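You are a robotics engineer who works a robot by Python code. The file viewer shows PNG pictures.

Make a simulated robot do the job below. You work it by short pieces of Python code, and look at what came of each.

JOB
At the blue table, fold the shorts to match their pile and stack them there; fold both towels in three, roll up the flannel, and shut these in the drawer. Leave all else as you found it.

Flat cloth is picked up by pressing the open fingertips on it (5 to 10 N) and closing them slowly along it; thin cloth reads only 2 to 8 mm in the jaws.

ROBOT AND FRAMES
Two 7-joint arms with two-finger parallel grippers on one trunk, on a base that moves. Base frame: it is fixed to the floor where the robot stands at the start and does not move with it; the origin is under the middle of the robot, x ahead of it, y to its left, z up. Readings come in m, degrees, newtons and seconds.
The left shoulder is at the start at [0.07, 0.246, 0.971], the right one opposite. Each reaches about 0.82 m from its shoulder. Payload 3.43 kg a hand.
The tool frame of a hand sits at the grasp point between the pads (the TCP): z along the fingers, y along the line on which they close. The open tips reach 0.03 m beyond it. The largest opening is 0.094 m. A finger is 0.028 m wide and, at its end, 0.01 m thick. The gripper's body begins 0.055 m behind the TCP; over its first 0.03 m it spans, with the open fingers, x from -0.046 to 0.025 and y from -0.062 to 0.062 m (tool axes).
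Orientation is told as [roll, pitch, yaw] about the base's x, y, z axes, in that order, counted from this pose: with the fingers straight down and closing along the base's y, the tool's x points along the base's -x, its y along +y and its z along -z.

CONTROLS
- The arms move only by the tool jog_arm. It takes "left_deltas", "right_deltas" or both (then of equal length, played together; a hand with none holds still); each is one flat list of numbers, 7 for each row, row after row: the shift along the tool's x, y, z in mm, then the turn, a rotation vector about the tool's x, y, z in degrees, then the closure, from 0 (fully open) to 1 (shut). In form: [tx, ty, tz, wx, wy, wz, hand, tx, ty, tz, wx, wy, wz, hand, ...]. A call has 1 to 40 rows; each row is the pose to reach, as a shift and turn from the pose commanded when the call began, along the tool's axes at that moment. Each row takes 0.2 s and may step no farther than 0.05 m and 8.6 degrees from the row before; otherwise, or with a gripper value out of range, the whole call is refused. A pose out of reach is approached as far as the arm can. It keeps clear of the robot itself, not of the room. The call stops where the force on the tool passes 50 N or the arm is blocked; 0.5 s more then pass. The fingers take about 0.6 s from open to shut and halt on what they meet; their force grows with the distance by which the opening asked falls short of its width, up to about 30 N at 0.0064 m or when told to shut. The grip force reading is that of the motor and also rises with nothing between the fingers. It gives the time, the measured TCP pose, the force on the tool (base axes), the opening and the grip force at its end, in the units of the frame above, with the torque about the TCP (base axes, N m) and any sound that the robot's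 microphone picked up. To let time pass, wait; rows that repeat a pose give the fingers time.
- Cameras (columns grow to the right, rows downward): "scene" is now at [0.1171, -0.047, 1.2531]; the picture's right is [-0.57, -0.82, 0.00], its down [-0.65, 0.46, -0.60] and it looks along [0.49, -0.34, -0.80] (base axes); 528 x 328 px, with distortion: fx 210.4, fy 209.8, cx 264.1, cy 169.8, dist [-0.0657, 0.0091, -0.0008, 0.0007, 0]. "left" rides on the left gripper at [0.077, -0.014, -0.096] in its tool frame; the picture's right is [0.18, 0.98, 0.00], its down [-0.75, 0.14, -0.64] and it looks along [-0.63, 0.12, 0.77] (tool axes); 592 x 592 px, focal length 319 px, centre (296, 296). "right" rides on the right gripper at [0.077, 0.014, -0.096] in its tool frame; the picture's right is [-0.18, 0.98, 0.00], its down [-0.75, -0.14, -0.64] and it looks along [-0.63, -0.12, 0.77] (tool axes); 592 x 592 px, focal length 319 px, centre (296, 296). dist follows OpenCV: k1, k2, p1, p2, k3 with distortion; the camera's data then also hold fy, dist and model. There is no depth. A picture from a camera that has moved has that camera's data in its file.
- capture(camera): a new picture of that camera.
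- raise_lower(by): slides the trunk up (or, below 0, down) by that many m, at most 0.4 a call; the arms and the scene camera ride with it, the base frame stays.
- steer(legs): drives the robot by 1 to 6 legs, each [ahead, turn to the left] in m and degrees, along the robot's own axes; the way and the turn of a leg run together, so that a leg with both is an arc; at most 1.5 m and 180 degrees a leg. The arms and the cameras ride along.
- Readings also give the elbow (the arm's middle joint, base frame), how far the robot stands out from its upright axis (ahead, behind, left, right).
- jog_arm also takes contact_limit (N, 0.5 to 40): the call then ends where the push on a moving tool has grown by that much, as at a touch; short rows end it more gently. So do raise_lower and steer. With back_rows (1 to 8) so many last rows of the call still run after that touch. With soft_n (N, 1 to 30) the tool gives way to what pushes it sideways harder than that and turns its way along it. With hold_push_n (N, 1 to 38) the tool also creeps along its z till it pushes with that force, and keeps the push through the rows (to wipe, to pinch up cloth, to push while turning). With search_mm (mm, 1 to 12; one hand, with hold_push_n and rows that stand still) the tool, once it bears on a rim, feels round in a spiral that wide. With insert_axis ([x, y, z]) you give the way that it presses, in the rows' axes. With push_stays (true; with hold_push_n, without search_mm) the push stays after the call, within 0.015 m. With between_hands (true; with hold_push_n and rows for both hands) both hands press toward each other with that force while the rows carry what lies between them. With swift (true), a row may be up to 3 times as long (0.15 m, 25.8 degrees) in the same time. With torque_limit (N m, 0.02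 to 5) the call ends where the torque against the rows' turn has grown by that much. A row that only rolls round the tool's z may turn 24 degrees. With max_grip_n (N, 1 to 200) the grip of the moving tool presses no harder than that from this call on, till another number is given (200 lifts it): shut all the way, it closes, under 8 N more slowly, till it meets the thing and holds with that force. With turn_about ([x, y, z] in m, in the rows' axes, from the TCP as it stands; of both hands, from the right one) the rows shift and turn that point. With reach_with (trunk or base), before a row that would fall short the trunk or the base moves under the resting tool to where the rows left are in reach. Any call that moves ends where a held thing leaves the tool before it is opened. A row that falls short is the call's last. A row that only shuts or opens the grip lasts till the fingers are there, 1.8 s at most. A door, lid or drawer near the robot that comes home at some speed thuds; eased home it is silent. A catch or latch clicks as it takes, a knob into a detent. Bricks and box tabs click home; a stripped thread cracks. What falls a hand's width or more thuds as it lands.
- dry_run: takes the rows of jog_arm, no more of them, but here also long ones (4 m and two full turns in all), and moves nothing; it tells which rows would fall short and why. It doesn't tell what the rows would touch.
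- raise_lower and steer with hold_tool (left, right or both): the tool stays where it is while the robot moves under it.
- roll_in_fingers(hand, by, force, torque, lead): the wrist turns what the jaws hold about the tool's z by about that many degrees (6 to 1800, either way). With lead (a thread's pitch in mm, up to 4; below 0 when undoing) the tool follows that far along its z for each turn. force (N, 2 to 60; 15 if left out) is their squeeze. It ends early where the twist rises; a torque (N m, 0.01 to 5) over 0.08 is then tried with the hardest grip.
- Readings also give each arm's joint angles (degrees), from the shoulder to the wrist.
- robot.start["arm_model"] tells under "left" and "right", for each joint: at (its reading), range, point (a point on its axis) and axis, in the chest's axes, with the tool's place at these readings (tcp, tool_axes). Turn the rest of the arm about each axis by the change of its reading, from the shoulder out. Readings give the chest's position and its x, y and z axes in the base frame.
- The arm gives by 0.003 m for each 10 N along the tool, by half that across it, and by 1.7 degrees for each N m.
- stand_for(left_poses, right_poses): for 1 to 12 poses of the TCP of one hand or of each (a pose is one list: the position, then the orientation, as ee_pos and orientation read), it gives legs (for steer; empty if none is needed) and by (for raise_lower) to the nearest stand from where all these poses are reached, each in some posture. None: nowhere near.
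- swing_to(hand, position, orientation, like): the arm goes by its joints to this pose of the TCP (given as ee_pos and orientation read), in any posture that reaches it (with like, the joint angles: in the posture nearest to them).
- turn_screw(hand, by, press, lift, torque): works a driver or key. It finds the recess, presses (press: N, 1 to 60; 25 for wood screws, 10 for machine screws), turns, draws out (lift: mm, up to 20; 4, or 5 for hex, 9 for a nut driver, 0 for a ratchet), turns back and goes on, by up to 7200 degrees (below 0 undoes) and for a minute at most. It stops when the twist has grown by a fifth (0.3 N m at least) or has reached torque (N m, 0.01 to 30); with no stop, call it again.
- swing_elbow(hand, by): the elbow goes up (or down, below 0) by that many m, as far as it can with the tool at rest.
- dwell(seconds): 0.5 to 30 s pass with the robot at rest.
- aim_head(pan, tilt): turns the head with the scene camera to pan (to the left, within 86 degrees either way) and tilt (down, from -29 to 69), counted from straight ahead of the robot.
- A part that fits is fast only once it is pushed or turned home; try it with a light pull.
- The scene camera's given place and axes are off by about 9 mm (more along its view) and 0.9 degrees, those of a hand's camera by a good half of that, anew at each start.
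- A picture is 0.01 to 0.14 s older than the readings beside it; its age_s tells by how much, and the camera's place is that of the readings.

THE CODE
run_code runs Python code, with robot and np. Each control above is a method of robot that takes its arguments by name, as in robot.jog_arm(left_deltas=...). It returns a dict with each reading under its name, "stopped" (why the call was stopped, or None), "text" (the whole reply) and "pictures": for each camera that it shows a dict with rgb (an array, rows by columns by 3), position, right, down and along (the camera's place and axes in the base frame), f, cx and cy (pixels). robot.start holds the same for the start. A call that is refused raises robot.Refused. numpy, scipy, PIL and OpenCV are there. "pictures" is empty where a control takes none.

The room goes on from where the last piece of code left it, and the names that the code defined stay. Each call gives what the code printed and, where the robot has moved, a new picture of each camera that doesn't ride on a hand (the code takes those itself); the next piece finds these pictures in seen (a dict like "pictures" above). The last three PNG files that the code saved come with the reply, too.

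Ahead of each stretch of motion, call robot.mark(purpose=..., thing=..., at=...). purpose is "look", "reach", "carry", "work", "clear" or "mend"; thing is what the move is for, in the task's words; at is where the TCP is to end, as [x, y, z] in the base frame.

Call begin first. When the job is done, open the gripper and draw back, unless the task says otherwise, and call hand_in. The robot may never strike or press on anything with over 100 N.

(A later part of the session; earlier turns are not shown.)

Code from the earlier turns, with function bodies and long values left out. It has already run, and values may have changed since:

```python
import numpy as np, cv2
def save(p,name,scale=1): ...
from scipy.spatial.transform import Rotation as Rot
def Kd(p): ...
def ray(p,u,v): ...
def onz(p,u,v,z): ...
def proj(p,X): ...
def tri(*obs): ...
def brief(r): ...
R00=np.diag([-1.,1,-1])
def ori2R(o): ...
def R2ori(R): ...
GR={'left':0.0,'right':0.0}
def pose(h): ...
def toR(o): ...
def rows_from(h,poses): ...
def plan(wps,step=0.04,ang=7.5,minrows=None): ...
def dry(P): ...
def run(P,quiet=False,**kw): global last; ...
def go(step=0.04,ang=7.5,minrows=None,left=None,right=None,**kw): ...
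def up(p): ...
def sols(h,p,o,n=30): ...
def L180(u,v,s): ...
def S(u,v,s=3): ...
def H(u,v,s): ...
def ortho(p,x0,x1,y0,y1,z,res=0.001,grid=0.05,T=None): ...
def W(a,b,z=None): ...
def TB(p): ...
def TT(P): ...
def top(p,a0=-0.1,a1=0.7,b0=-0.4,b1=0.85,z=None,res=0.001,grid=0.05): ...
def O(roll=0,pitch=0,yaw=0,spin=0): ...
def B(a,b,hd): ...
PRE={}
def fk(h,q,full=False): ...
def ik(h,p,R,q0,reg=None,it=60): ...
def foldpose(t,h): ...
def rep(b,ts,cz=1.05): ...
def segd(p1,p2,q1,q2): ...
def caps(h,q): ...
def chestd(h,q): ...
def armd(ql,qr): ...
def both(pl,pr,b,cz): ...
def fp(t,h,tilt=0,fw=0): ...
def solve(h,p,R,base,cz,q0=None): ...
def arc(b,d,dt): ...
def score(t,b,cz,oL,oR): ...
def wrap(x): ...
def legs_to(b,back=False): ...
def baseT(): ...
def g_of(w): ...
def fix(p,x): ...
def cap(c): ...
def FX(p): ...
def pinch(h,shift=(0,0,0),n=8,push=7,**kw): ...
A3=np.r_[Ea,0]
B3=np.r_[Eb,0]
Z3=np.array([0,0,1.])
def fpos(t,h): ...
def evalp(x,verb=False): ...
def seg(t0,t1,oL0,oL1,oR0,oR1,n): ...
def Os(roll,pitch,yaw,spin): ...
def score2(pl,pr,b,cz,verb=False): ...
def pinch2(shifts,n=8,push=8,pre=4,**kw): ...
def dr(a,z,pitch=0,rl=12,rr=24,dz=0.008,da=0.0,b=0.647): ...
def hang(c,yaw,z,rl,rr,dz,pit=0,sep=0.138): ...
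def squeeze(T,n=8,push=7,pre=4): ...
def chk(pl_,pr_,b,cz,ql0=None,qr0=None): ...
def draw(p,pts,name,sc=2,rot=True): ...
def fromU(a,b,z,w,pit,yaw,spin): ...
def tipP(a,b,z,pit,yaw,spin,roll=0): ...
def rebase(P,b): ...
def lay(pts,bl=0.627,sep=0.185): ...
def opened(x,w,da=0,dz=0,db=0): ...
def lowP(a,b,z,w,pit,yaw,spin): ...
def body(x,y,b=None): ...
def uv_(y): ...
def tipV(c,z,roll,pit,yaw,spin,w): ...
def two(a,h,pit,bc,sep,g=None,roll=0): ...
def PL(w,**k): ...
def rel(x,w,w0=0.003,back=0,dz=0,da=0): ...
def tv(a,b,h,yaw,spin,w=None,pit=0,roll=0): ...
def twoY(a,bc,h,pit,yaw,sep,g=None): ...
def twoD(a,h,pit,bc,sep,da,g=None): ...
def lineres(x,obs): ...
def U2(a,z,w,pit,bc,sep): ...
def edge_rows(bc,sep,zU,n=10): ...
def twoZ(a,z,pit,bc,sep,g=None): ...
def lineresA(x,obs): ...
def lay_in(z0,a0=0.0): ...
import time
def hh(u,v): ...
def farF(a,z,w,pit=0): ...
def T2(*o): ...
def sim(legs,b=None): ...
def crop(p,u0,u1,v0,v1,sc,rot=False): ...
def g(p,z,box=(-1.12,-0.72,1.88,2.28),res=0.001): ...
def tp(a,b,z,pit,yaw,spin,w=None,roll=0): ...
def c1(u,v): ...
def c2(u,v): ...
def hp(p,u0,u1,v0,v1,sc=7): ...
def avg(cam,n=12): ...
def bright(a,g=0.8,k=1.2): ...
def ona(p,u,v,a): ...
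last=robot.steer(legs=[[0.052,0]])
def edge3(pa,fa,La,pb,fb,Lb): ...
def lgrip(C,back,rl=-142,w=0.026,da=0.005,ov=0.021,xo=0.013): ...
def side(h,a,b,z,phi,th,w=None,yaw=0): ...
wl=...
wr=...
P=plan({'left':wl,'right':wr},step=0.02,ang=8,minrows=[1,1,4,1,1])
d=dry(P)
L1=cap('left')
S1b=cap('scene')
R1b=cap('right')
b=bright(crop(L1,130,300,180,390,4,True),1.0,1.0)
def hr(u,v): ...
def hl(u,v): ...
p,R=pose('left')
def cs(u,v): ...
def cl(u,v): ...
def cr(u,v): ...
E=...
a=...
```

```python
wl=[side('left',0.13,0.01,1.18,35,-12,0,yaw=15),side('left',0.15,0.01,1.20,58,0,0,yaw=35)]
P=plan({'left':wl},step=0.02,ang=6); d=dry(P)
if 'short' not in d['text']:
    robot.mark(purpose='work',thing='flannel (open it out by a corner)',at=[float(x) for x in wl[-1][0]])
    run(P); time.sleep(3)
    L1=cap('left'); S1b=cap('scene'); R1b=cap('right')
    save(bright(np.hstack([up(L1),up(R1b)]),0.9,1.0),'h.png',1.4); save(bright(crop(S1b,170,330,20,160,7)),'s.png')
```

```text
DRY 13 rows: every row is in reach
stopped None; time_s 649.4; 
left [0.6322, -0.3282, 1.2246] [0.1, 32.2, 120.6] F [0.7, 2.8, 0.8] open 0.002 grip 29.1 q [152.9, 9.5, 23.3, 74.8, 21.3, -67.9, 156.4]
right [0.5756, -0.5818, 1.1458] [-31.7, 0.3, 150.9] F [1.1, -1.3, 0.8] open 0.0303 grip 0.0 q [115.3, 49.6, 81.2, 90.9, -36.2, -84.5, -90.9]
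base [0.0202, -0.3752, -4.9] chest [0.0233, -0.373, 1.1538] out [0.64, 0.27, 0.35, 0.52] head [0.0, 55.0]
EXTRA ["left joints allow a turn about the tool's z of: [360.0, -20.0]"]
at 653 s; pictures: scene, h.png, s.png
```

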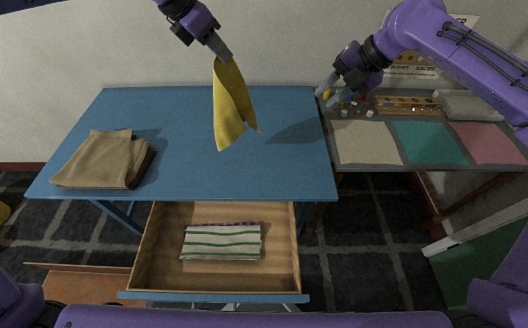

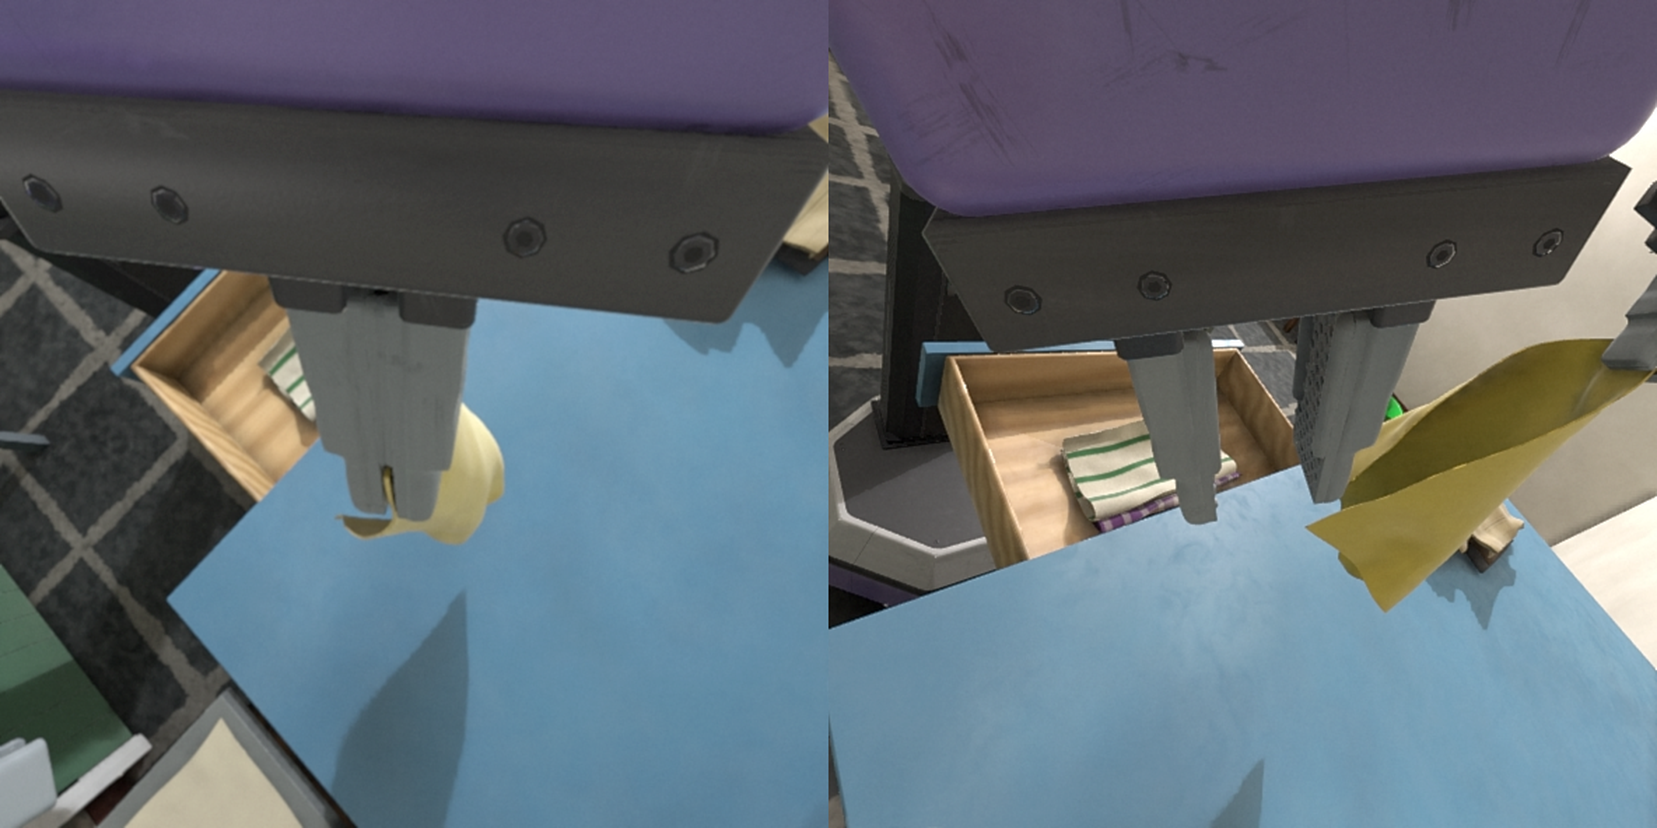

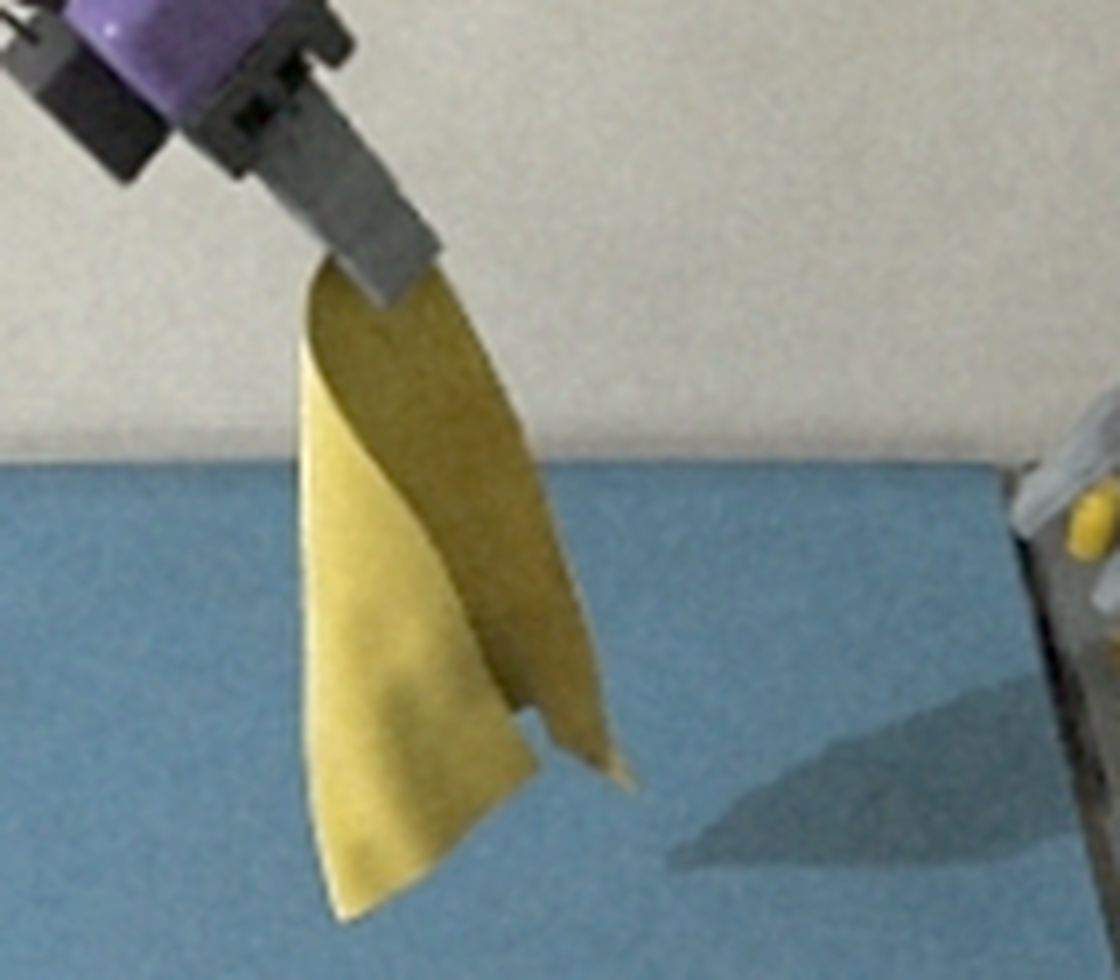

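```python
L1=cap('left'); S1b=cap('scene'); R1b=cap('right')
def cs(u,v): return S(u+170*7,v+20*7,7)
X,e=tri((S1b,*cs(635,790)),(R1b,*hr(1308,527)),(L1,*hl(337,518))); C2=TB(X); print('C2',C2,np.round(e,4))
X,e=tri((S1b,*cs(635,790)),(R1b,*hr(1308,527))); print('C2',TB(X),np.round(e,4))
X,e=tri((L1,*hl(337,518)),(R1b,*hr(1308,527))); print('C2',TB(X),np.round(e,4))
print('top edge'); print(edge3(S1b,cs,[(612,745),(598,660),(570,570),(525,440),(480,330)],R1b,hr,[(1308,527),(1360,503),(1450,468),(1560,428),(1600,410),(1645,372)]))
print('side edge'); print(edge3(R1b,hr,[(1322,540),(1340,553),(1362,578),(1388,610)],S1b,cs,[(635,790),(590,765),(552,742),(535,708),(510,712),(450,700)]))
X,e=tri((S1b,*cs(540,768)),(R1b,*hr(1383,423))); print('C4?',TB(X),np.round(e,4))
a=bright(crop(R1b,320,592,220,450,4,True),0.9,1.0); b=bright(crop(L1,225,385,270,410,4,True),1.0,1.0)
Hh=max(a.shape[0],b.shape[0]); pad=lambda x: np.pad(x,((0,Hh-x.shape[0]),(0,0),(0,0)))
save(np.hstack([pad(a),pad(b)]),'a.png')
```

```text
C2 [ 0.114 -0.066  0.996] [0.001 0.001 0.002]
C2 [ 0.115 -0.066  0.996] [0. 0.]
C2 [ 0.114 -0.065  0.995] [0.001 0.001]
top edge
[[ 0.119 -0.056  1.018  0.   ]
 [ 0.127 -0.051  1.056  0.   ]
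 [ 0.136 -0.042  1.091  0.   ]
 [ 0.148 -0.027  1.139  0.   ]
 [ 0.156 -0.013  1.176  0.   ]]
side edge
[[ 0.128 -0.056  0.991  0.   ]
 [ 0.143 -0.042  0.988  0.   ]
 [ 0.167 -0.026  0.979  0.   ]
 [ 0.199 -0.005  0.966  0.   ]]
C4? [ 0.075 -0.026  1.064] [0.014 0.014]
at 653 s; pictures: a.png
```

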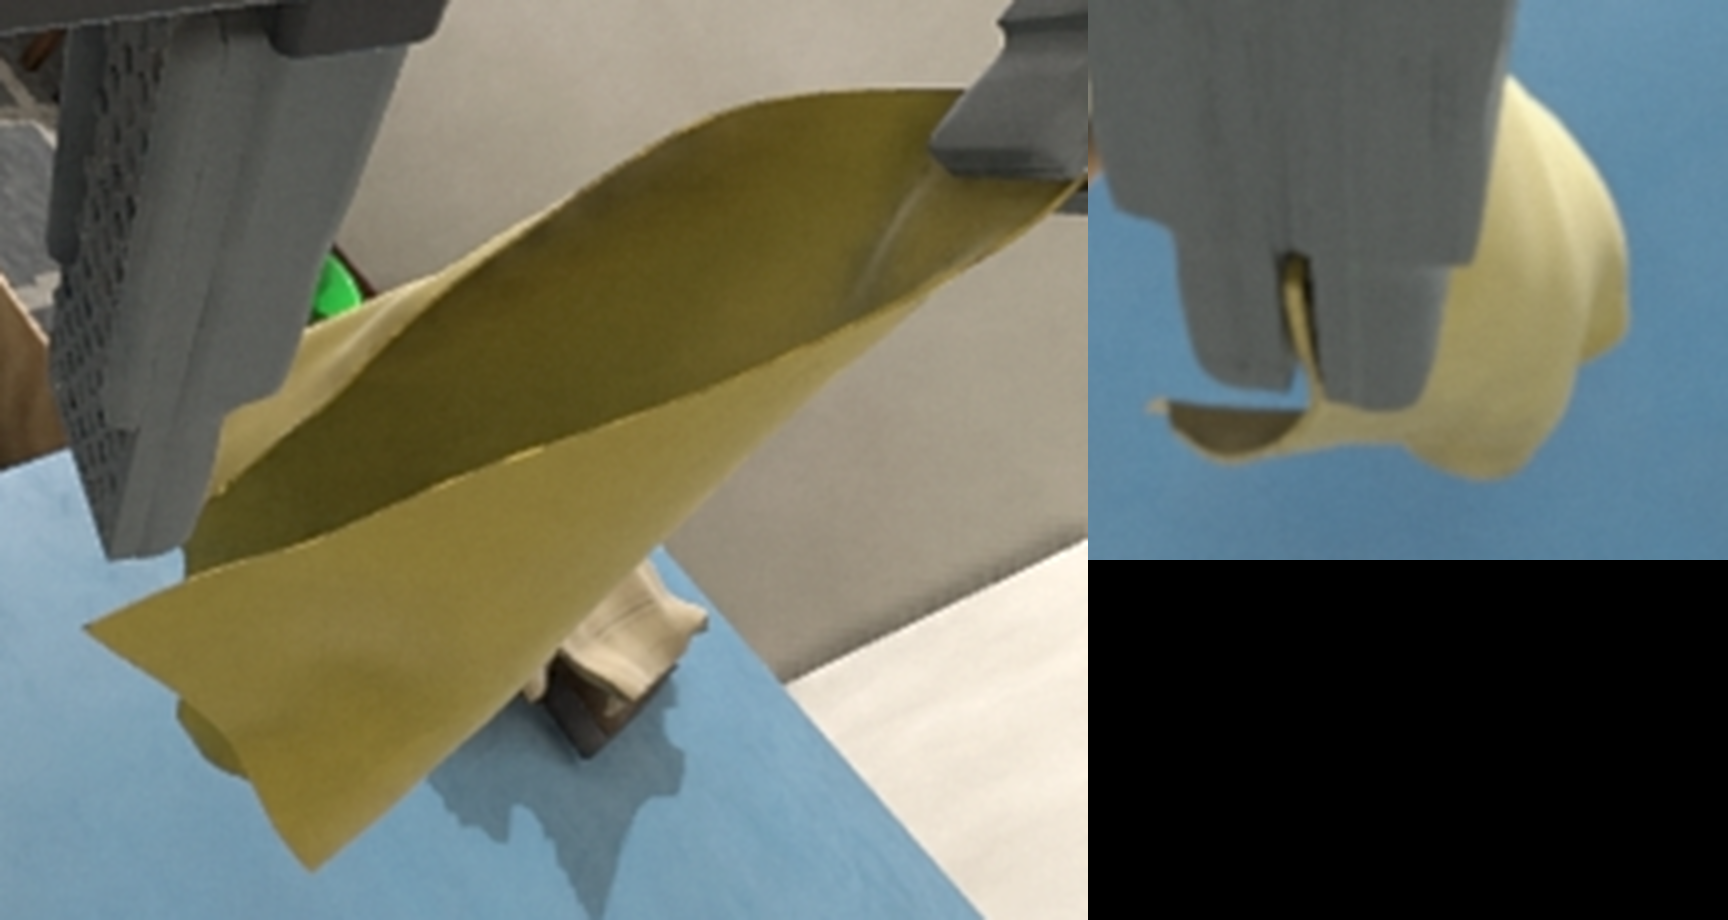

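```python
def vec(v): return A3*v[0]+B3*v[1]+Z3*v[2]
def unit(v): v=np.array(v,float); return v/np.linalg.norm(v)
e1=unit([0.012,0.015,0.06]); e2=np.array([0.028,0.024,-0.008]); e2=unit(e2-e1*(e1@e2))
def rgrip(C,e1,e2,mis=15,back=0,ov=0.021,xo=0.013,dn=0,w=0.024,tw=0):
    m=np.radians(mis); f=np.cos(m)*e1+np.sin(m)*e2; x=np.sin(m)*e1-np.cos(m)*e2; y=np.cross(f,x)
    t=C+e2*xo+e1*ov-back*f+dn*y
    R=np.c_[vec(x),vec(y),vec(f)]@Rot.from_euler('z',tw,degrees=True).as_matrix()
    return (W(*t)-0.03*R[:,2],R,1.0 if w==0 else g_of(w))
rng=np.random.default_rng(0); rg=PRE['right'][7]
def sols(h,p,R,cz,n=60,bb=None):
    bb=last['robot x, y, heading'] if bb is None else bb; out=[]
    Rb=Rot.from_euler('z',bb[2],degrees=True).as_matrix(); c=np.array([bb[0],bb[1],cz])
    for k in range(n):
        q0=np.array([rng.uniform(30,150),rng.uniform(0,70),rng.uniform(0,130),rng.uniform(50,120),rng.uniform(-160,160),rng.uniform(-110,110),rng.uniform(-160,160)])
        q,e=ik(h,Rb.T@(p-c),Rb.T@R,q0,it=80)
        if e<1e-3: out.append(np.r_[q,fk(h,q,True)[2][3],chestd(h,q)])
    return np.array(out)
for yaw in (0,-30,-55):
    Rz=Rot.from_euler('z',yaw,degrees=True).as_matrix()
    for mis in (15,):
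        p,R,_=rgrip(C2+[0,-0.03,0.12],Rz@e1,Rz@e2,mis)
        So=sols('right',p,R,1.25); So=So[np.argsort(So[:,2])]
        print('yaw',yaw,'mis',mis,len(So)); print(np.round(So[::max(1,len(So)//12)],2))
```

```text
yaw 0 mis 15 44
[[  90.43   -7.32   17.41   65.36 -149.02 -161.     69.45    0.36   -0.2    -0.03    0.15]
 [  89.26   -4.12   22.11   65.34 -160.97 -154.56   61.27    0.36   -0.21   -0.03    0.15]
 [  81.8     7.73   42.42   65.34  158.44 -132.5    37.43    0.35   -0.27   -0.06    0.16]
 [  77.56   11.66   51.3    65.36  144.38 -124.45   30.93    0.35   -0.28   -0.08    0.16]
 [  76.48   12.49   53.43   65.38  141.24 -122.62   29.62    0.35   -0.29   -0.08    0.16]
 [  65.71   17.78   72.9    65.39  115.59 -107.65   21.56    0.33   -0.31   -0.12    0.15]
 [  64.44   18.1    75.07   65.35  112.98 -106.17   21.05    0.32   -0.31   -0.13    0.15]
 [  60.07   18.93   82.46   65.36 -138.45  101.27  136.9     0.31   -0.31   -0.14    0.15]
 [  56.23   19.21   88.87   65.36   96.92  -97.27   18.96    0.31   -0.31   -0.16    0.14]
 [  53.39   19.15   93.62   65.36   91.51  -94.46   18.76    0.3    -0.31   -0.17    0.14]
 [  49.87   18.77   99.52   65.37   84.8   -91.13   18.86    0.29   -0.31   -0.18    0.13]
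 [  41.36   16.3   114.17   65.37   67.78  -83.8    20.89    0.27   -0.3    -0.21    0.11]
 [  37.24   14.2   121.63   65.37   58.73  -80.64   22.95    0.26   -0.29   -0.22    0.09]
 [  29.59    8.04  136.95   65.36   39.08  -75.89   29.51    0.23   -0.27   -0.24    0.06]
 [  26.54    4.4   144.     65.4    29.58  -74.68   33.57    0.22   -0.25   -0.25    0.05]]
yaw -30 mis 15 51
[[  87.62   -4.44   29.78   68.24 -145.2  -161.     40.19    0.36   -0.21   -0.04    0.15]
 [  85.89   -1.63   34.1    68.29 -156.21 -155.23   32.49    0.36   -0.22   -0.05    0.15]
 [  80.17    5.15   46.19   68.28 -112.21  141.33   85.84    0.35   -0.25   -0.07    0.15]
 [  73.28   10.42   58.7    68.3  -116.91  129.03   90.95    0.34   -0.27   -0.1     0.15]
 [  60.85   15.17   79.01   68.37 -125.89  111.81   98.85    0.32   -0.29   -0.14    0.14]
 [  59.07   15.43   81.79   68.3   123.47 -109.68   -9.25    0.31   -0.29   -0.15    0.14]
 [  57.44   15.62   84.35   68.31  120.24 -107.73  -10.14    0.31   -0.3    -0.16    0.13]
 [  51.6    15.72   93.47   68.3  -133.51  101.06  104.87    0.3    -0.3    -0.18    0.12]
 [  47.3    15.24  100.2    68.33  100.9   -96.34  -13.7     0.28   -0.29   -0.19    0.11]
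 [  42.08   13.94  108.49   68.32   90.82  -90.83  -14.23    0.27   -0.29   -0.21    0.1 ]
 [  36.11   11.42  118.32   68.32 -150.5    84.75  117.31    0.25   -0.28   -0.23    0.08]
 [  32.26    9.09  124.95   68.33 -156.32   80.96  121.34    0.24   -0.27   -0.24    0.07]
 [  28.08    5.75  132.62   68.31   59.45  -77.07  -10.06    0.22   -0.25   -0.25    0.05]]
yaw -55 mis 15 49
[[  78.24   -1.4    47.03   62.53 -153.17 -161.     13.78    0.35   -0.22   -0.08    0.14]
 [  78.23   -1.38   47.06   62.54 -153.2  -161.     13.76    0.35   -0.22   -0.08    0.14]
 [  76.71    0.03   50.15   62.64 -161.   -156.71    8.44    0.35   -0.22   -0.08    0.14]
 [  73.2     2.59   56.76   62.6  -117.33  148.78   57.5     0.34   -0.23   -0.1     0.14]
 [  63.11    7.18   74.31   62.58  152.51 -131.36  -17.91    0.33   -0.25   -0.14    0.13]
 [  56.93    8.33   84.53   62.59  136.97 -122.58  -24.33    0.31   -0.26   -0.16    0.12]
 [  55.17    8.48   87.41   62.65 -129.23  120.21   72.12    0.31   -0.26   -0.17    0.11]
 [  53.29    8.49   90.48   62.61  128.5  -117.76  -27.2     0.3    -0.26   -0.17    0.11]
 [  40.78    6.07  111.23   62.54  100.62 -102.42  -32.77    0.27   -0.25   -0.21    0.07]
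 [  36.03    3.89  119.46   62.64   89.69  -96.85  -33.33    0.25   -0.24   -0.23    0.06]
 [  31.84    1.14  127.17   62.65   79.31  -92.09  -32.85    0.24   -0.23   -0.24    0.04]
 [  28.86   -1.43  133.07   62.59 -161.     88.81   96.      0.23   -0.22   -0.24    0.03]
 [  23.86   -7.04  144.     62.62   55.7   -83.6   -28.43    0.21   -0.19   -0.25    0.02]]
at 653 s; pictures: none, as the robot has not moved
```

```python
robot.mark(purpose='reach',thing='flannel (the next corner)',at=[float(x) for x in rgrip(C2+[0,0,0.13],e1,e2,15)[0]])
last=robot.raise_lower(by=0.095); print(last['stopped'],last['chest position'])
pL,RL=pose('left'); dz=pL[2]-1.2246; Cn=C2+[0,-0.01,dz+0.03]
wl=[(pL+Z3*0.015-B3*0.005,RL,1.0),(pL+Z3*0.03-B3*0.01,RL,1.0)]
wr=[side('right',0.07,-0.19,1.13,5,-75,0.028,yaw=25),rgrip(Cn,e1,e2,15,back=0.055,xo=0.005)]
P=plan({'left':wl,'right':wr},step=0.025,ang=8); d=dry(P)
q=np.array(last['right_joint angles'])
for i,(p,R,g_) in enumerate(P['right']):
    q,e=solve('right',p,R,last['robot x, y, heading'],last['chest position'][2],q)
    if i%3==2 or i==len(P['right'])-1: print(i,q.round(0),round(e,4),TB(p+0.03*R[:,2]).round(3),'cam',TB(p+R@np.array([0.077,0.014,-0.096])).round(3))
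```

```text
None [0.0239, -0.3733, 1.249]
DRY 32 rows: right hand would fall short: row 19, 20, 21, 22, 23, 24, 25, 26, 27, 28, 29, 30, 31, 32 (row 19: joint 5, 7 at its end (1 is at the shoulder); short by 0.007 m and 8.0 degrees; another posture of the arm reaches the last pose; with reach_with the robot looks for a place from which the rows are in reach)
2 [ 112.   55.   84.  102.  -54.  -74. -106.] 0.0001 [ 0.11  -0.22   1.201] cam [ 0.13  -0.302  1.322]
5 [ 108.   61.   85.  113.  -73.  -62. -121.] 0.0001 [ 0.108 -0.217  1.188] cam [ 0.102 -0.281  1.322]
8 [ 102.   67.   85.  121.  -91.  -47. -138.] 0.0001 [ 0.104 -0.213  1.177] cam [ 0.066 -0.265  1.311]
11 [  96.   72.   84.  125. -108.  -30. -158.] 0.0001 [ 0.099 -0.207  1.167] cam [ 0.029 -0.255  1.288]
14 [ 110.   73.   62.  124. -133.   -6. -169.] 0.0002 [ 0.091 -0.201  1.156] cam [-0.005 -0.253  1.256]
17 [ 107.   72.   61.  121. -161.    8. -169.] 0.0173 [ 0.081 -0.195  1.144] cam [-0.031 -0.259  1.217]
20 [ 130.   63.   42.  123. -161.    5. -169.] 0.0978 [ 0.07 -0.19  1.13] cam [-0.046 -0.271  1.174]
23 [  84.   66.   84.  116. -161.   13. -169.] 0.1144 [ 0.077 -0.158  1.121] cam [-0.028 -0.261  1.142]
26 [  50.   56.  114.  108. -161.   24. -169.] 0.1273 [ 0.085 -0.13   1.112] cam [-0.011 -0.243  1.102]
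29 [  34.   40.  126.   96. -161.   38. -169.] 0.1327 [ 0.094 -0.105  1.101] cam [ 0.005 -0.214  1.058]
31 [  29.   28.  130.   87. -161.   49. -169.] 0.1305 [ 0.101 -0.089  1.092] cam [ 0.013 -0.19   1.028]
at 655 s; pictures: scene
```

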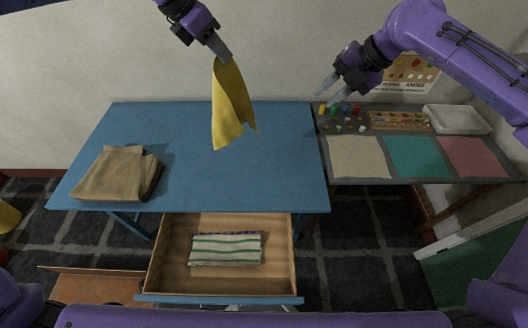

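```python
def world(h,q,cz=None):
    bb=last['robot x, y, heading']; c=np.array(last['chest position']); Rb=np.array(last['chest axes']).T
    p,R=fk(h,q); return c+Rb@p,Rb@R
def jpath(h,q1,goal,n):
    "rows along a joint-space line, blended so that they start at the present pose and end at goal"
    q0=np.array(last[h+'_joint angles']); pa,Ra=pose(h); p0,R0_=world(h,q0); p1,R1_=world(h,q1); out=[]
    d0=Rot.from_matrix(Ra@R0_.T).as_rotvec(); d1=Rot.from_matrix(goal[1]@R1_.T).as_rotvec()
    for k in range(1,n+1):
        t=k/n; p,R=world(h,q0+(q1-q0)*t)
        out.append((p+(pa-p0)*(1-t)+(goal[0]-p1)*t,Rot.from_rotvec(d0*(1-t)+d1*t).as_matrix()@R,GR[h]+((GR[h] if goal[2] is None else goal[2])-GR[h])*t))
    return out
goal=rgrip(Cn,e1,e2,15,back=0.055,xo=0.005)
q1,e=solve('right',goal[0],goal[1],last['robot x, y, heading'],last['chest position'][2],np.array([55,22,92,72,88,-90,18.])); print(q1.round(0),e)
Pr=jpath('right',q1,goal,26)
for i,(p,R,g_) in enumerate(Pr):
    if i%2: print(i,TB(p+0.03*R[:,2]).round(3),'cam',TB(p+R@np.array([0.077,0.014,-0.096])).round(3),'wrist',TB(p-0.2*R[:,2]).round(3),round(np.degrees(Rot.from_matrix(Pr[i-1][1].T@R).magnitude()),1))
```

```text
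[ 48.  20.  94.  65.  89. -99.  20.] 9.875336291543492e-05
1 [ 0.089 -0.188  1.189] cam [ 0.14  -0.307  1.263] wrist [ 0.078 -0.321  1.377] 8.8
3 [ 0.066 -0.157  1.172] cam [ 0.124 -0.287  1.217] wrist [ 0.094 -0.312  1.341] 8.9
5 [ 0.045 -0.13   1.163] cam [ 0.102 -0.266  1.178] wrist [ 0.106 -0.301  1.303] 9.0
7 [ 0.027 -0.105  1.16 ] cam [ 0.076 -0.244  1.148] wrist [ 0.115 -0.291  1.263] 9.0
9 [ 0.014 -0.085  1.162] cam [ 0.051 -0.224  1.127] wrist [ 0.12  -0.28   1.222] 9.1
11 [ 0.007 -0.069  1.167] cam [ 0.028 -0.206  1.114] wrist [ 0.121 -0.268  1.18 ] 9.1
13 [ 0.007 -0.058  1.172] cam [ 0.01  -0.191  1.107] wrist [ 0.118 -0.257  1.137] 9.1
15 [ 0.014 -0.052  1.176] cam [-0.002 -0.181  1.104] wrist [ 0.111 -0.244  1.095] 9.1
17 [ 0.027 -0.051  1.175] cam [-0.007 -0.175  1.1  ] wrist [ 0.1   -0.232  1.053] 9.0
19 [ 0.044 -0.055  1.168] cam [-0.006 -0.173  1.094] wrist [ 0.085 -0.219  1.012] 9.0
21 [ 0.064 -0.063  1.152] cam [ 0.    -0.176  1.081] wrist [ 0.065 -0.206  0.972] 8.9
23 [ 0.084 -0.074  1.127] cam [ 0.007 -0.182  1.059] wrist [ 0.042 -0.192  0.934] 8.8
25 [ 0.101 -0.089  1.092] cam [ 0.013 -0.19   1.028] wrist [ 0.016 -0.179  0.899] 8.7
at 655 s; pictures: none, as the robot has not moved
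```

```python
n=30; Pr=jpath('right',q1,goal,n); pa,Ra=pose('right'); t0=TB(pa+0.03*Ra[:,2]); t1=TB(goal[0]+0.03*goal[1][:,2]); cp=np.array([-0.02,-0.13,1.10])
Pr2=[]
for k,(p,R,g_) in enumerate(Pr):
    t=(k+1)/n; tip=(1-t)**2*t0+2*t*(1-t)*cp+t*t*t1; Pr2.append((W(*tip)-0.03*R[:,2],R,g_))
Pl=[(pL+(Z3*0.03-B3*0.01)*min(1,(k+1)/10),RL,1.0) for k in range(n)]
P={'left':Pl,'right':Pr2}; d=dry(P)
if 'short' not in d['text']:
    run(P); time.sleep(2)
    L1=cap('left'); S1b=cap('scene'); R1b=cap('right')
    a=bright(crop(R1b,170,420,190,480,3,True),0.8,1.0); b=bright(crop(S1b,200,320,50,190,7))
    Hh=max(a.shape[0],b.shape[0]); pad=lambda x: np.pad(x,((0,Hh-x.shape[0]),(0,0),(0,0)))
    save(np.hstack([pad(a),pad(b)]),'a.png'); print(a.shape,(proj(S1b,W(*Cn)[None])[0]-[200,50])*7+[750,0],(591-proj(R1b,W(*Cn)[None])[0]-[170,190])*3,last['right_elbow'])
```

```text
DRY 30 rows: right hand would fall short: row 24, 25, 26, 27, 28, 29, 30 (row 24: joint 3, 5 at its end (1 is at the shoulder); short by 0.003 m and 107.0 degrees; another posture of the arm reaches the last pose; with reach_with the robot looks for a place from which the rows are in reach)
at 657 s; pictures: scene
```

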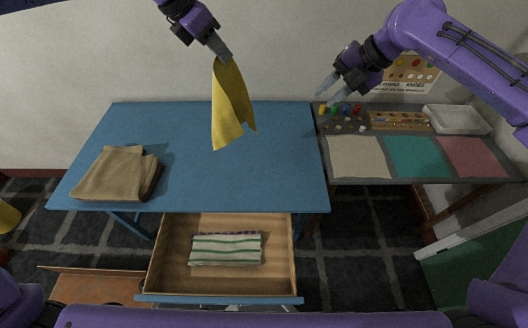

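```python
print([k for k in ('R2ori','ori2R') if k in globals()])
goal2=(goal[0]-B3*0.05,goal[1],goal[2])
q1,e=solve('right',goal2[0],goal2[1],last['robot x, y, heading'],last['chest position'][2],np.array([48,20,94,65,89,-99,20.])); print(q1.round(0),e)
for i,(p,R,g_) in enumerate(jpath('right',q1,goal2,12)): print(i,TB(p+0.03*R[:,2]).round(3),'wrist',TB(p-0.2*R[:,2]).round(3))
def toori(R): return [float(x) for x in Rot.from_matrix(R@R00.T).as_euler('xyz',degrees=True)]
print(toori(goal2[1]),np.abs(ori2R(toori(goal2[1]))-goal2[1]).max())
```

```text
['R2ori', 'ori2R']
[  47.   27.   95.   69.   89. -100.   24.] 0.00011472472150439328
0 [ 0.086 -0.189  1.187] wrist [ 0.079 -0.324  1.373]
1 [ 0.061 -0.159  1.17 ] wrist [ 0.094 -0.317  1.334]
2 [ 0.038 -0.133  1.162] wrist [ 0.106 -0.31   1.293]
3 [ 0.02  -0.112  1.161] wrist [ 0.114 -0.302  1.249]
4 [ 0.009 -0.095  1.164] wrist [ 0.117 -0.294  1.205]
5 [ 0.006 -0.084  1.17 ] wrist [ 0.116 -0.286  1.159]
6 [ 0.01  -0.079  1.175] wrist [ 0.111 -0.277  1.113]
7 [ 0.022 -0.081  1.176] wrist [ 0.101 -0.268  1.068]
8 [ 0.04  -0.088  1.17 ] wrist [ 0.086 -0.259  1.023]
9 [ 0.061 -0.1    1.155] wrist [ 0.067 -0.249  0.98 ]
10 [ 0.083 -0.118  1.13 ] wrist [ 0.043 -0.239  0.938]
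11 [ 0.101 -0.139  1.092] wrist [ 0.016 -0.229  0.899]
[176.21314297449695, 32.4151339888123, 34.86332007484528] 2.7755575615628914e-16
at 657 s; pictures: none, as the robot has not moved
```

```python
last=robot.swing_to(hand='right',position=[float(x) for x in goal2[0]],orientation=toori(goal2[1]),like=[float(x) for x in q1]); brief(last)
P=plan({'left':[(pL+Z3*0.03-B3*0.01,RL,1.0)],'right':[goal]},step=0.012); d=dry(P)
if 'short' not in d['text'] and not last['stopped']:
    run(P); time.sleep(2)
    L1=cap('left'); S1b=cap('scene'); R1b=cap('right')
    a=bright(crop(R1b,170,420,190,480,3,True),0.8,1.0); b=bright(crop(S1b,200,320,50,190,7))
    Hh=max(a.shape[0],b.shape[0]); pad=lambda x: np.pad(x,((0,Hh-x.shape[0]),(0,0),(0,0)))
    save(np.hstack([pad(a),pad(b)]),'a.png'); print(a.shape,(proj(S1b,W(*Cn)[None])[0]-[200,50])*7+[750,0],(591-proj(R1b,W(*Cn)[None])[0]-[170,190])*3,last['right_elbow'])
```

```text
Traceback (most recent call last):
  File "code213", line 2, in <module>
    last=robot.swing_to(hand='right',position=[float(x) for x in goal2[0]],orientation=toori(goal2[1]),like=[float(x) for x in q1]); brief(last)
Refused: it found no way there; nothing moved
at 657 s; pictures: scene
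```

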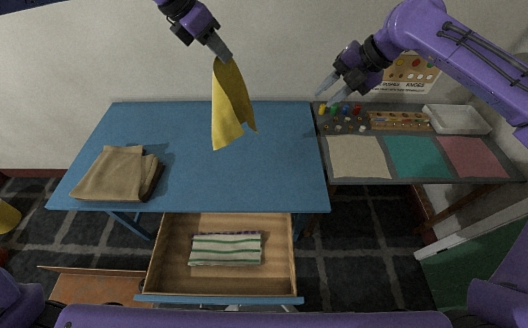

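```python
cands={}
for nm,wr in {
 'A':[side('right',0.09,-0.2,1.14,15,-190,0.028,yaw=10),side('right',0.09,-0.17,1.11,-45,-170,0.026,yaw=10),side('right',0.09,-0.13,1.10,-52,-85,0.026,yaw=25),goal],
 'B':[side('right',0.09,-0.2,1.14,0,-180,0.028,yaw=0),side('right',0.09,-0.17,1.11,-55,-180,0.026,yaw=0),side('right',0.09,-0.13,1.10,-55,-100,0.026,yaw=5),side('right',0.09,-0.11,1.10,-55,-40,0.026,yaw=20),goal],
 'C':[side('right',0.10,-0.2,1.15,-10,-185,0.028,yaw=10),side('right',0.10,-0.15,1.12,-50,-110,0.026,yaw=20),goal]}.items():
    P=plan({'right':wr},step=0.03,ang=8.4); print(nm); d=dry(P); cands[nm]=P
Rg=goal[1]; print('goal fingers',TB(W(0,0,0)+Rg[:,2]),'cam',TB(W(0,0,0)+Rg[:,0]))
for th in (-30,0,30): print(th,np.degrees(Rot.from_matrix(side('right',0,0,0,-55,th,yaw=45)[1].T@Rg).magnitude()))
```

```text
A
DRY 35 rows: right hand would fall short: row 27, 28, 29, 30, 31, 32, 33 (row 27: joint 5, 6 at its end (1 is at the shoulder); short by 0.002 m and 9.0 degrees; another posture of the arm reaches the last pose; with reach_with the robot looks for a place from which the rows are in reach)
B
DRY 38 rows: right hand would fall short: row 31, 32, 33, 34, 35, 36, 37, 38 (row 31: joint 6 at its end (1 is at the shoulder); short by 0.003 m and 317.0 degrees; another posture of the arm reaches the last pose; with reach_with the robot looks for a place from which the rows are in reach)
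C
DRY 33 rows: right hand would fall short: row 25, 26, 27, 28, 29, 30, 31 (row 25: joint 5, 6 at its end (1 is at the shoulder); short by 0.003 m and 9.0 degrees; another posture of the arm reaches the last pose; with reach_with the robot looks for a place from which the rows are in reach)
goal fingers [0.372 0.39  0.842] cam [-0.654 -0.534  0.536]
-30 25.266041627715182
0 5.4590593280418656
30 34.94200421999492
at 657 s; pictures: scene
```

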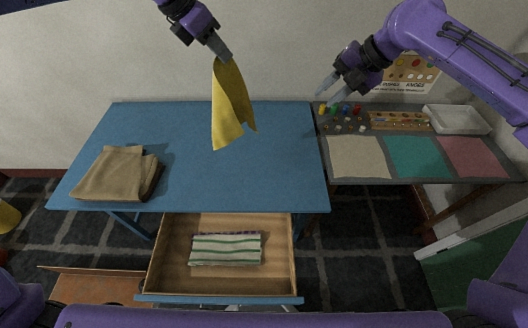

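```python
wr=[side('right',0.10,-0.2,1.165,15,-195,0.028,yaw=5),side('right',0.09,-0.16,1.12,-25,-120,0.026,yaw=20)]
P=plan({'right':wr,'left':[(pL+Z3*0.03-B3*0.01,RL,1.0),(None,None,None)]},step=0.03,ang=8.4); d=dry(P)
if 'short' not in d['text']:
    run(P); print(last['right_elbow'])
    dz_e=1.09-last['right_elbow'][2]
    if dz_e<-0.02:
        last=robot.swing_elbow(hand='right',by=float(dz_e)); brief(last); print(last['right_elbow'])
    P=plan({'right':[side('right',0.09,-0.12,1.10,-48,-55,0.025,yaw=35),goal]},step=0.03,ang=8.4); d=dry(P)
```

```text
DRY 20 rows: every row is in reach
stopped None; time_s 661.3; 
left [0.6321, -0.3383, 1.3499] [0.1, 32.2, 120.6] F [0.4, 2.2, 0.5] open 0.002 grip 29.3 q [152.5, 8.0, 24.8, 69.0, 23.0, -73.8, 160.5]
right [0.5558, -0.5303, 1.1086] [118.7, -26.7, -38.1] F [1.5, -1.7, 0.9] open 0.0272 grip 0.0 q [61.6, 53.9, 90.6, 93.3, 56.8, -62.9, -70.2]
base [0.0202, -0.3752, -4.9] chest [0.0232, -0.3732, 1.2483] out [0.64, 0.27, 0.34, 0.53] head [0.0, 55.0]
EXTRA ["left joints allow a turn about the tool's z of: [360.0, -20.0]", "right joints allow a turn about the tool's z of: [240.0, -130.0]"]
[0.224, -0.854, 1.156]
stopped None; time_s 662.6; 
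left [0.6322, -0.3383, 1.3499] [0.2, 32.2, 120.6] F [0.3, 2.4, 0.7] open 0.002 grip 29.5 q [152.5, 8.0, 24.8, 69.1, 22.9, -73.7, 160.5]
right [0.5558, -0.5303, 1.1081] [118.7, -26.8, -38.1] F [2.4, -1.7, 0.8] open 0.0272 grip 0.0 q [36.9, 49.1, 123.2, 93.2, 28.7, -55.3, -56.5]
base [0.0202, -0.3752, -4.9] chest [0.0233, -0.3732, 1.2487] out [0.64, 0.27, 0.34, 0.53] head [0.0, 55.0]
[0.192, -0.838, 1.092]
DRY 14 rows: every row is in reach
at 663 s; pictures: scene
```

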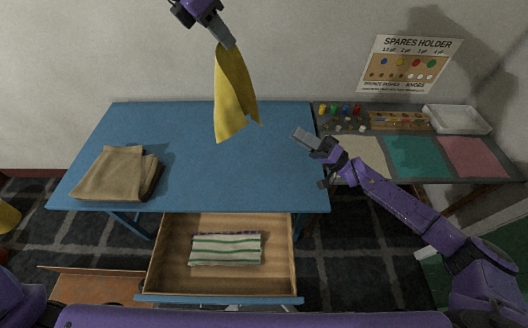

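```python
run(P); time.sleep(2)
L1=cap('left'); S1b=cap('scene'); R1b=cap('right')
a=bright(crop(R1b,170,420,190,480,3,True),0.8,1.0); b=bright(crop(S1b,200,320,50,190,7))
Hh=max(a.shape[0],b.shape[0]); pad=lambda x: np.pad(x,((0,Hh-x.shape[0]),(0,0),(0,0)))
save(np.hstack([pad(a),pad(b)]),'a.png'); print(a.shape,(proj(S1b,W(*Cn)[None])[0]-[200,50])*7+[750,0],(591-proj(R1b,W(*Cn)[None])[0]-[170,190])*3,last['right_elbow'])
```

```text
stopped None; time_s 665.8; 
left [0.6323, -0.3379, 1.3498] [0.2, 32.2, 120.6] F [0.4, 2.5, 0.5] open 0.002 grip 29.4 q [152.5, 8.0, 24.8, 69.1, 22.9, -73.7, 160.5]
right [0.5725, -0.4469, 1.0671] [176.2, 32.7, 34.7] F [0.8, -1.6, 0.1] open 0.0241 grip 0.1 q [33.6, 16.9, 118.3, 66.8, 62.0, -86.3, 22.6]
base [0.0202, -0.3752, -4.9] chest [0.0235, -0.3728, 1.2487] out [0.64, 0.27, 0.34, 0.38] head [0.0, 55.0]
EXTRA ["right joints allow a turn about the tool's z of: [150.0, -200.0]"]
(870, 750, 3) [1196.409  527.402] [411.005 546.533] [0.236, -0.698, 1.02]
at 666 s; pictures: scene, a.png
```

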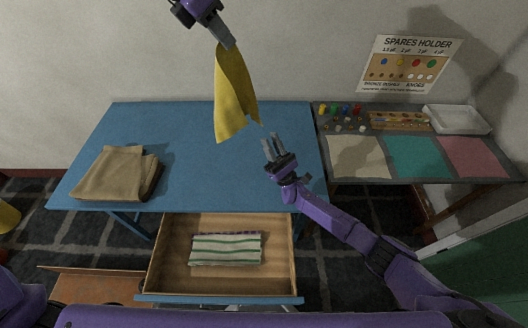

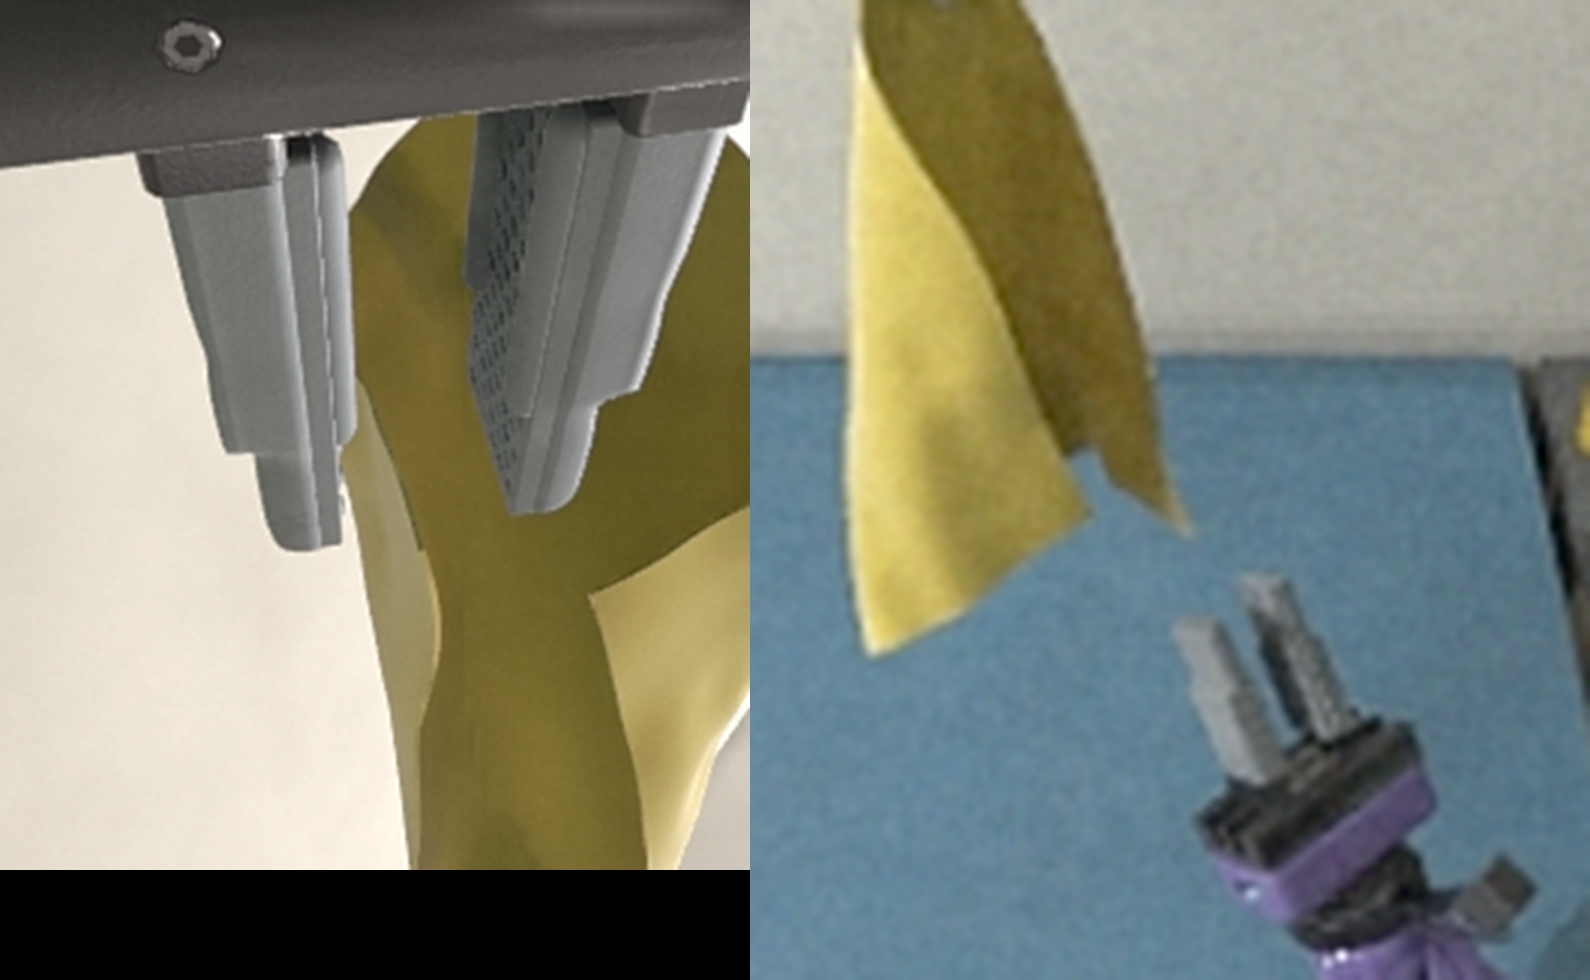

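```python
def cr(u,v): return 591-(170+(u+0.5)/3-0.5),591-(190+(v+0.5)/3-0.5)
def cs(u,v): return 200+(u-750+0.5)/7-0.5,50+(v+0.5)/7-0.5
X,e=tri((R1b,*cr(420,550)),(S1b,*cs(1190,538))); Cn=TB(X); print(Cn,e)
sd=edge3(R1b,cr,[(405,490),(385,430),(360,378)],S1b,cs,[(1190,538),(1150,508),(1112,485),(1095,448)]); print(sd)
td=edge3(R1b,cr,[(432,580),(440,630),(436,680)],S1b,cs,[(1190,538),(1172,495),(1160,440),(1148,360),(1125,280)]); print(td)
g=rgrip(Cn,e1,e2,15); tipg=g[0]+0.03*g[1][:,2]
for X in np.vstack([Cn,sd[:,:3],td[:,:3]]): print('in tool',(g[1].T@(W(*X)-tipg)*1000).round(1))
```

```text
[ 0.112 -0.073  1.12 ] [0.0019779219089286764, 0.0019779219089287783]
[[ 0.12  -0.07   1.113  0.   ]
 [ 0.157 -0.033  1.123  0.   ]
 [ 0.162 -0.035  1.109  0.   ]]
[[ 0.118 -0.065  1.134  0.   ]
 [ 0.118 -0.063  1.147  0.   ]
 [ 0.122 -0.06   1.163  0.   ]]
in tool [  7.1  -0.  -23.6]
in tool [ -3.7   2.3 -25.6]
in tool [-42.   -0.9  10.9]
in tool [-51.2   3.6   0.5]
in tool [ 6.3 -1.4 -6. ]
in tool [12.  -2.3  5.5]
in tool [16.3 -1.1 21.4]
at 666 s; pictures: none, as the robot has not moved
```

```python
robot.mark(purpose='reach',thing='flannel (the next corner)',at=[float(x) for x in rgrip(Cn,e1,e2,15,xo=0.015)[0]])
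P=plan({'right':[rgrip(Cn,e1,e2,15,back=0.028,xo=0.013,ov=0.02),rgrip(Cn,e1,e2,15,xo=0.015,ov=0.02)]},step=0.01); d=dry(P)
if 'short' not in d['text']:
    run(P,quiet=True); time.sleep(0.7)
    S1b=cap('scene'); R1b=cap('right')
    a=bright(crop(R1b,170,420,190,480,3,True),0.8,1.0); b=bright(crop(S1b,200,320,50,190,7))
    save(np.hstack([pad(a),pad(b)]),'a.png')
```

```text
DRY 6 rows: every row is in reach
at 667 s; pictures: scene, a.png
```

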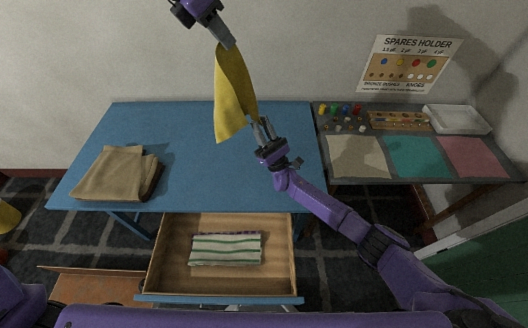

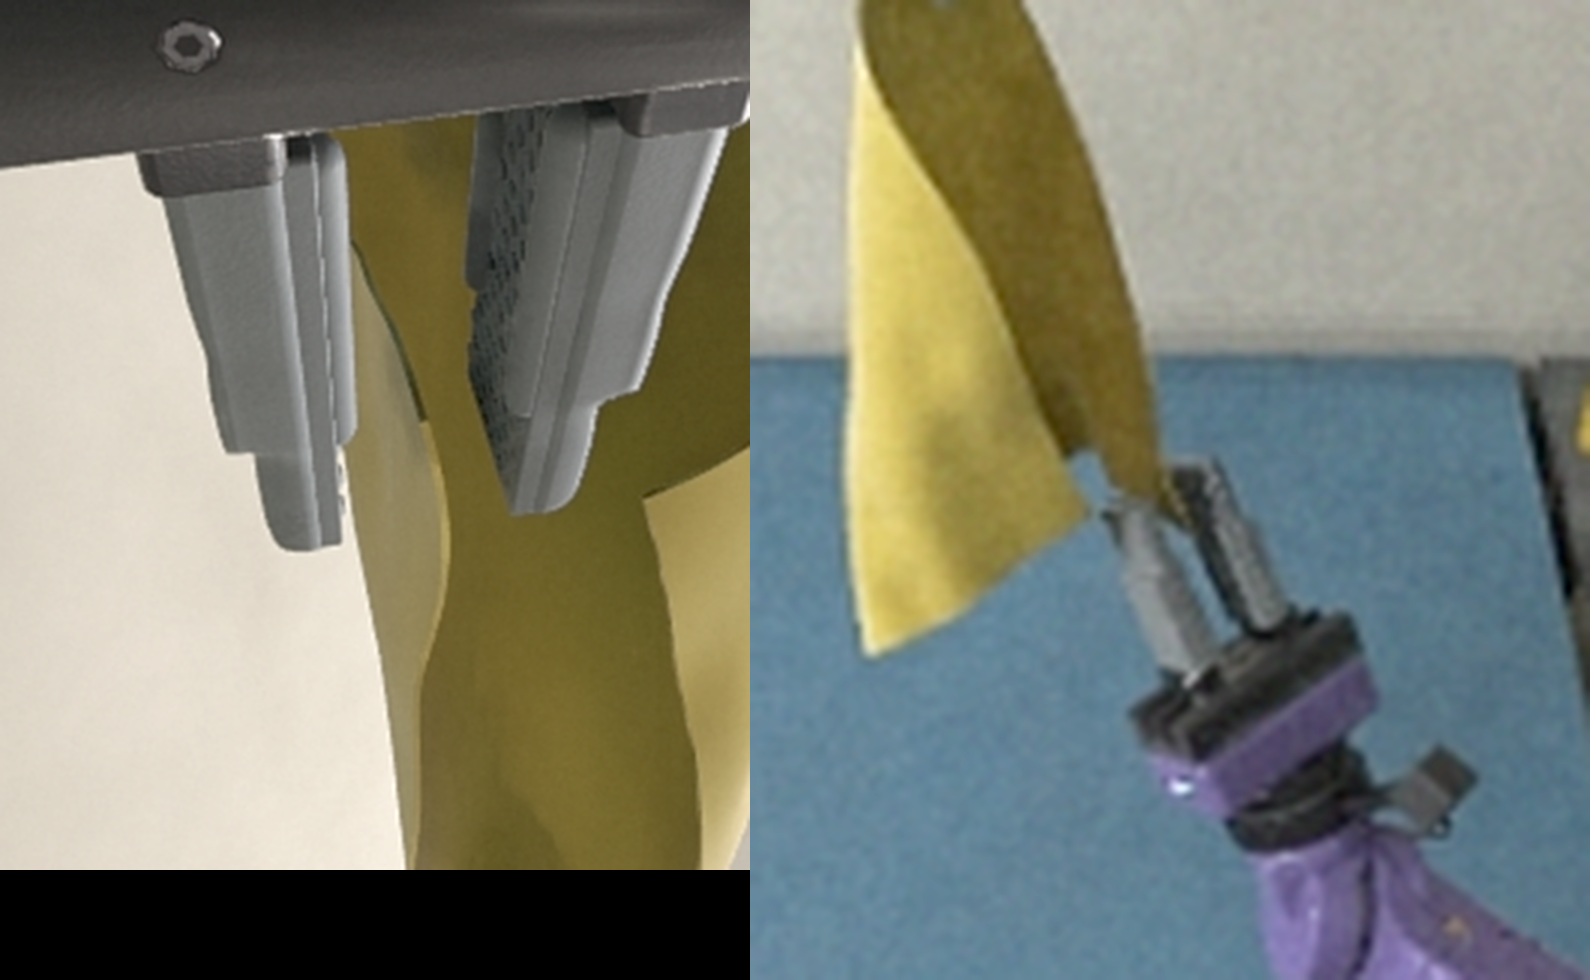

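```python
P=plan({'right':[(None,None,1.0),(None,None,1.0)]},minrows=[3,2]); run(P,quiet=True); print(last['stopped'],last['right_opening'],last['right_grasp_force'])
def tipof(h): p,R=pose(h); return TB(p+0.03*R[:,2])
tl,tr=tipof('left'),tipof('right'); print(tl,tr,np.linalg.norm(tl-tr))
def chordplan(mid1,d1,L1_,Rl1,Rr1,n,Lmid=None):
    tl,tr=tipof('left'),tipof('right'); m0=(tl+tr)/2; L0=np.linalg.norm(tl-tr); d0=(tl-tr)/L0; d1=unit(d1)
    rv=np.cross(d0,d1); an=np.arctan2(np.linalg.norm(rv),d0@d1); rv=rv/max(1e-9,np.linalg.norm(rv))*an
    P={'left':[],'right':[]}
    for k in range(1,n+1):
        t=k/n; m=m0+(np.array(mid1)-m0)*t; d=Rot.from_rotvec(rv*t).apply(d0); L=L0+(L1_-L0)*t-(0 if Lmid is None else Lmid*np.sin(np.pi*t))
        for h,sg,R1 in (('left',1,Rl1),('right',-1,Rr1)):
            Ra=pose(h)[1]; R=Ra@Rot.from_rotvec(Rot.from_matrix(Ra.T@R1).as_rotvec()*t).as_matrix()
            P[h].append((W(*(m+sg*d*L/2))-0.03*R[:,2],R,1.0))
    return P
BC=-0.07
for th in (0,-25):
    P=chordplan((0.07,BC,1.13),(0,1,0),0.19,side('left',0,0,0,2,th)[1],side('right',0,0,0,6,th)[1],16,0.012); d=dry(P)
    if 'short' not in d['text']: break
```

```text
None 0.002 30.5
[ 0.151 -0.     1.325] [ 0.127 -0.06   1.135] 0.2004665386742784
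DRY 16 rows: every row is in reach
at 669 s; pictures: scene
```

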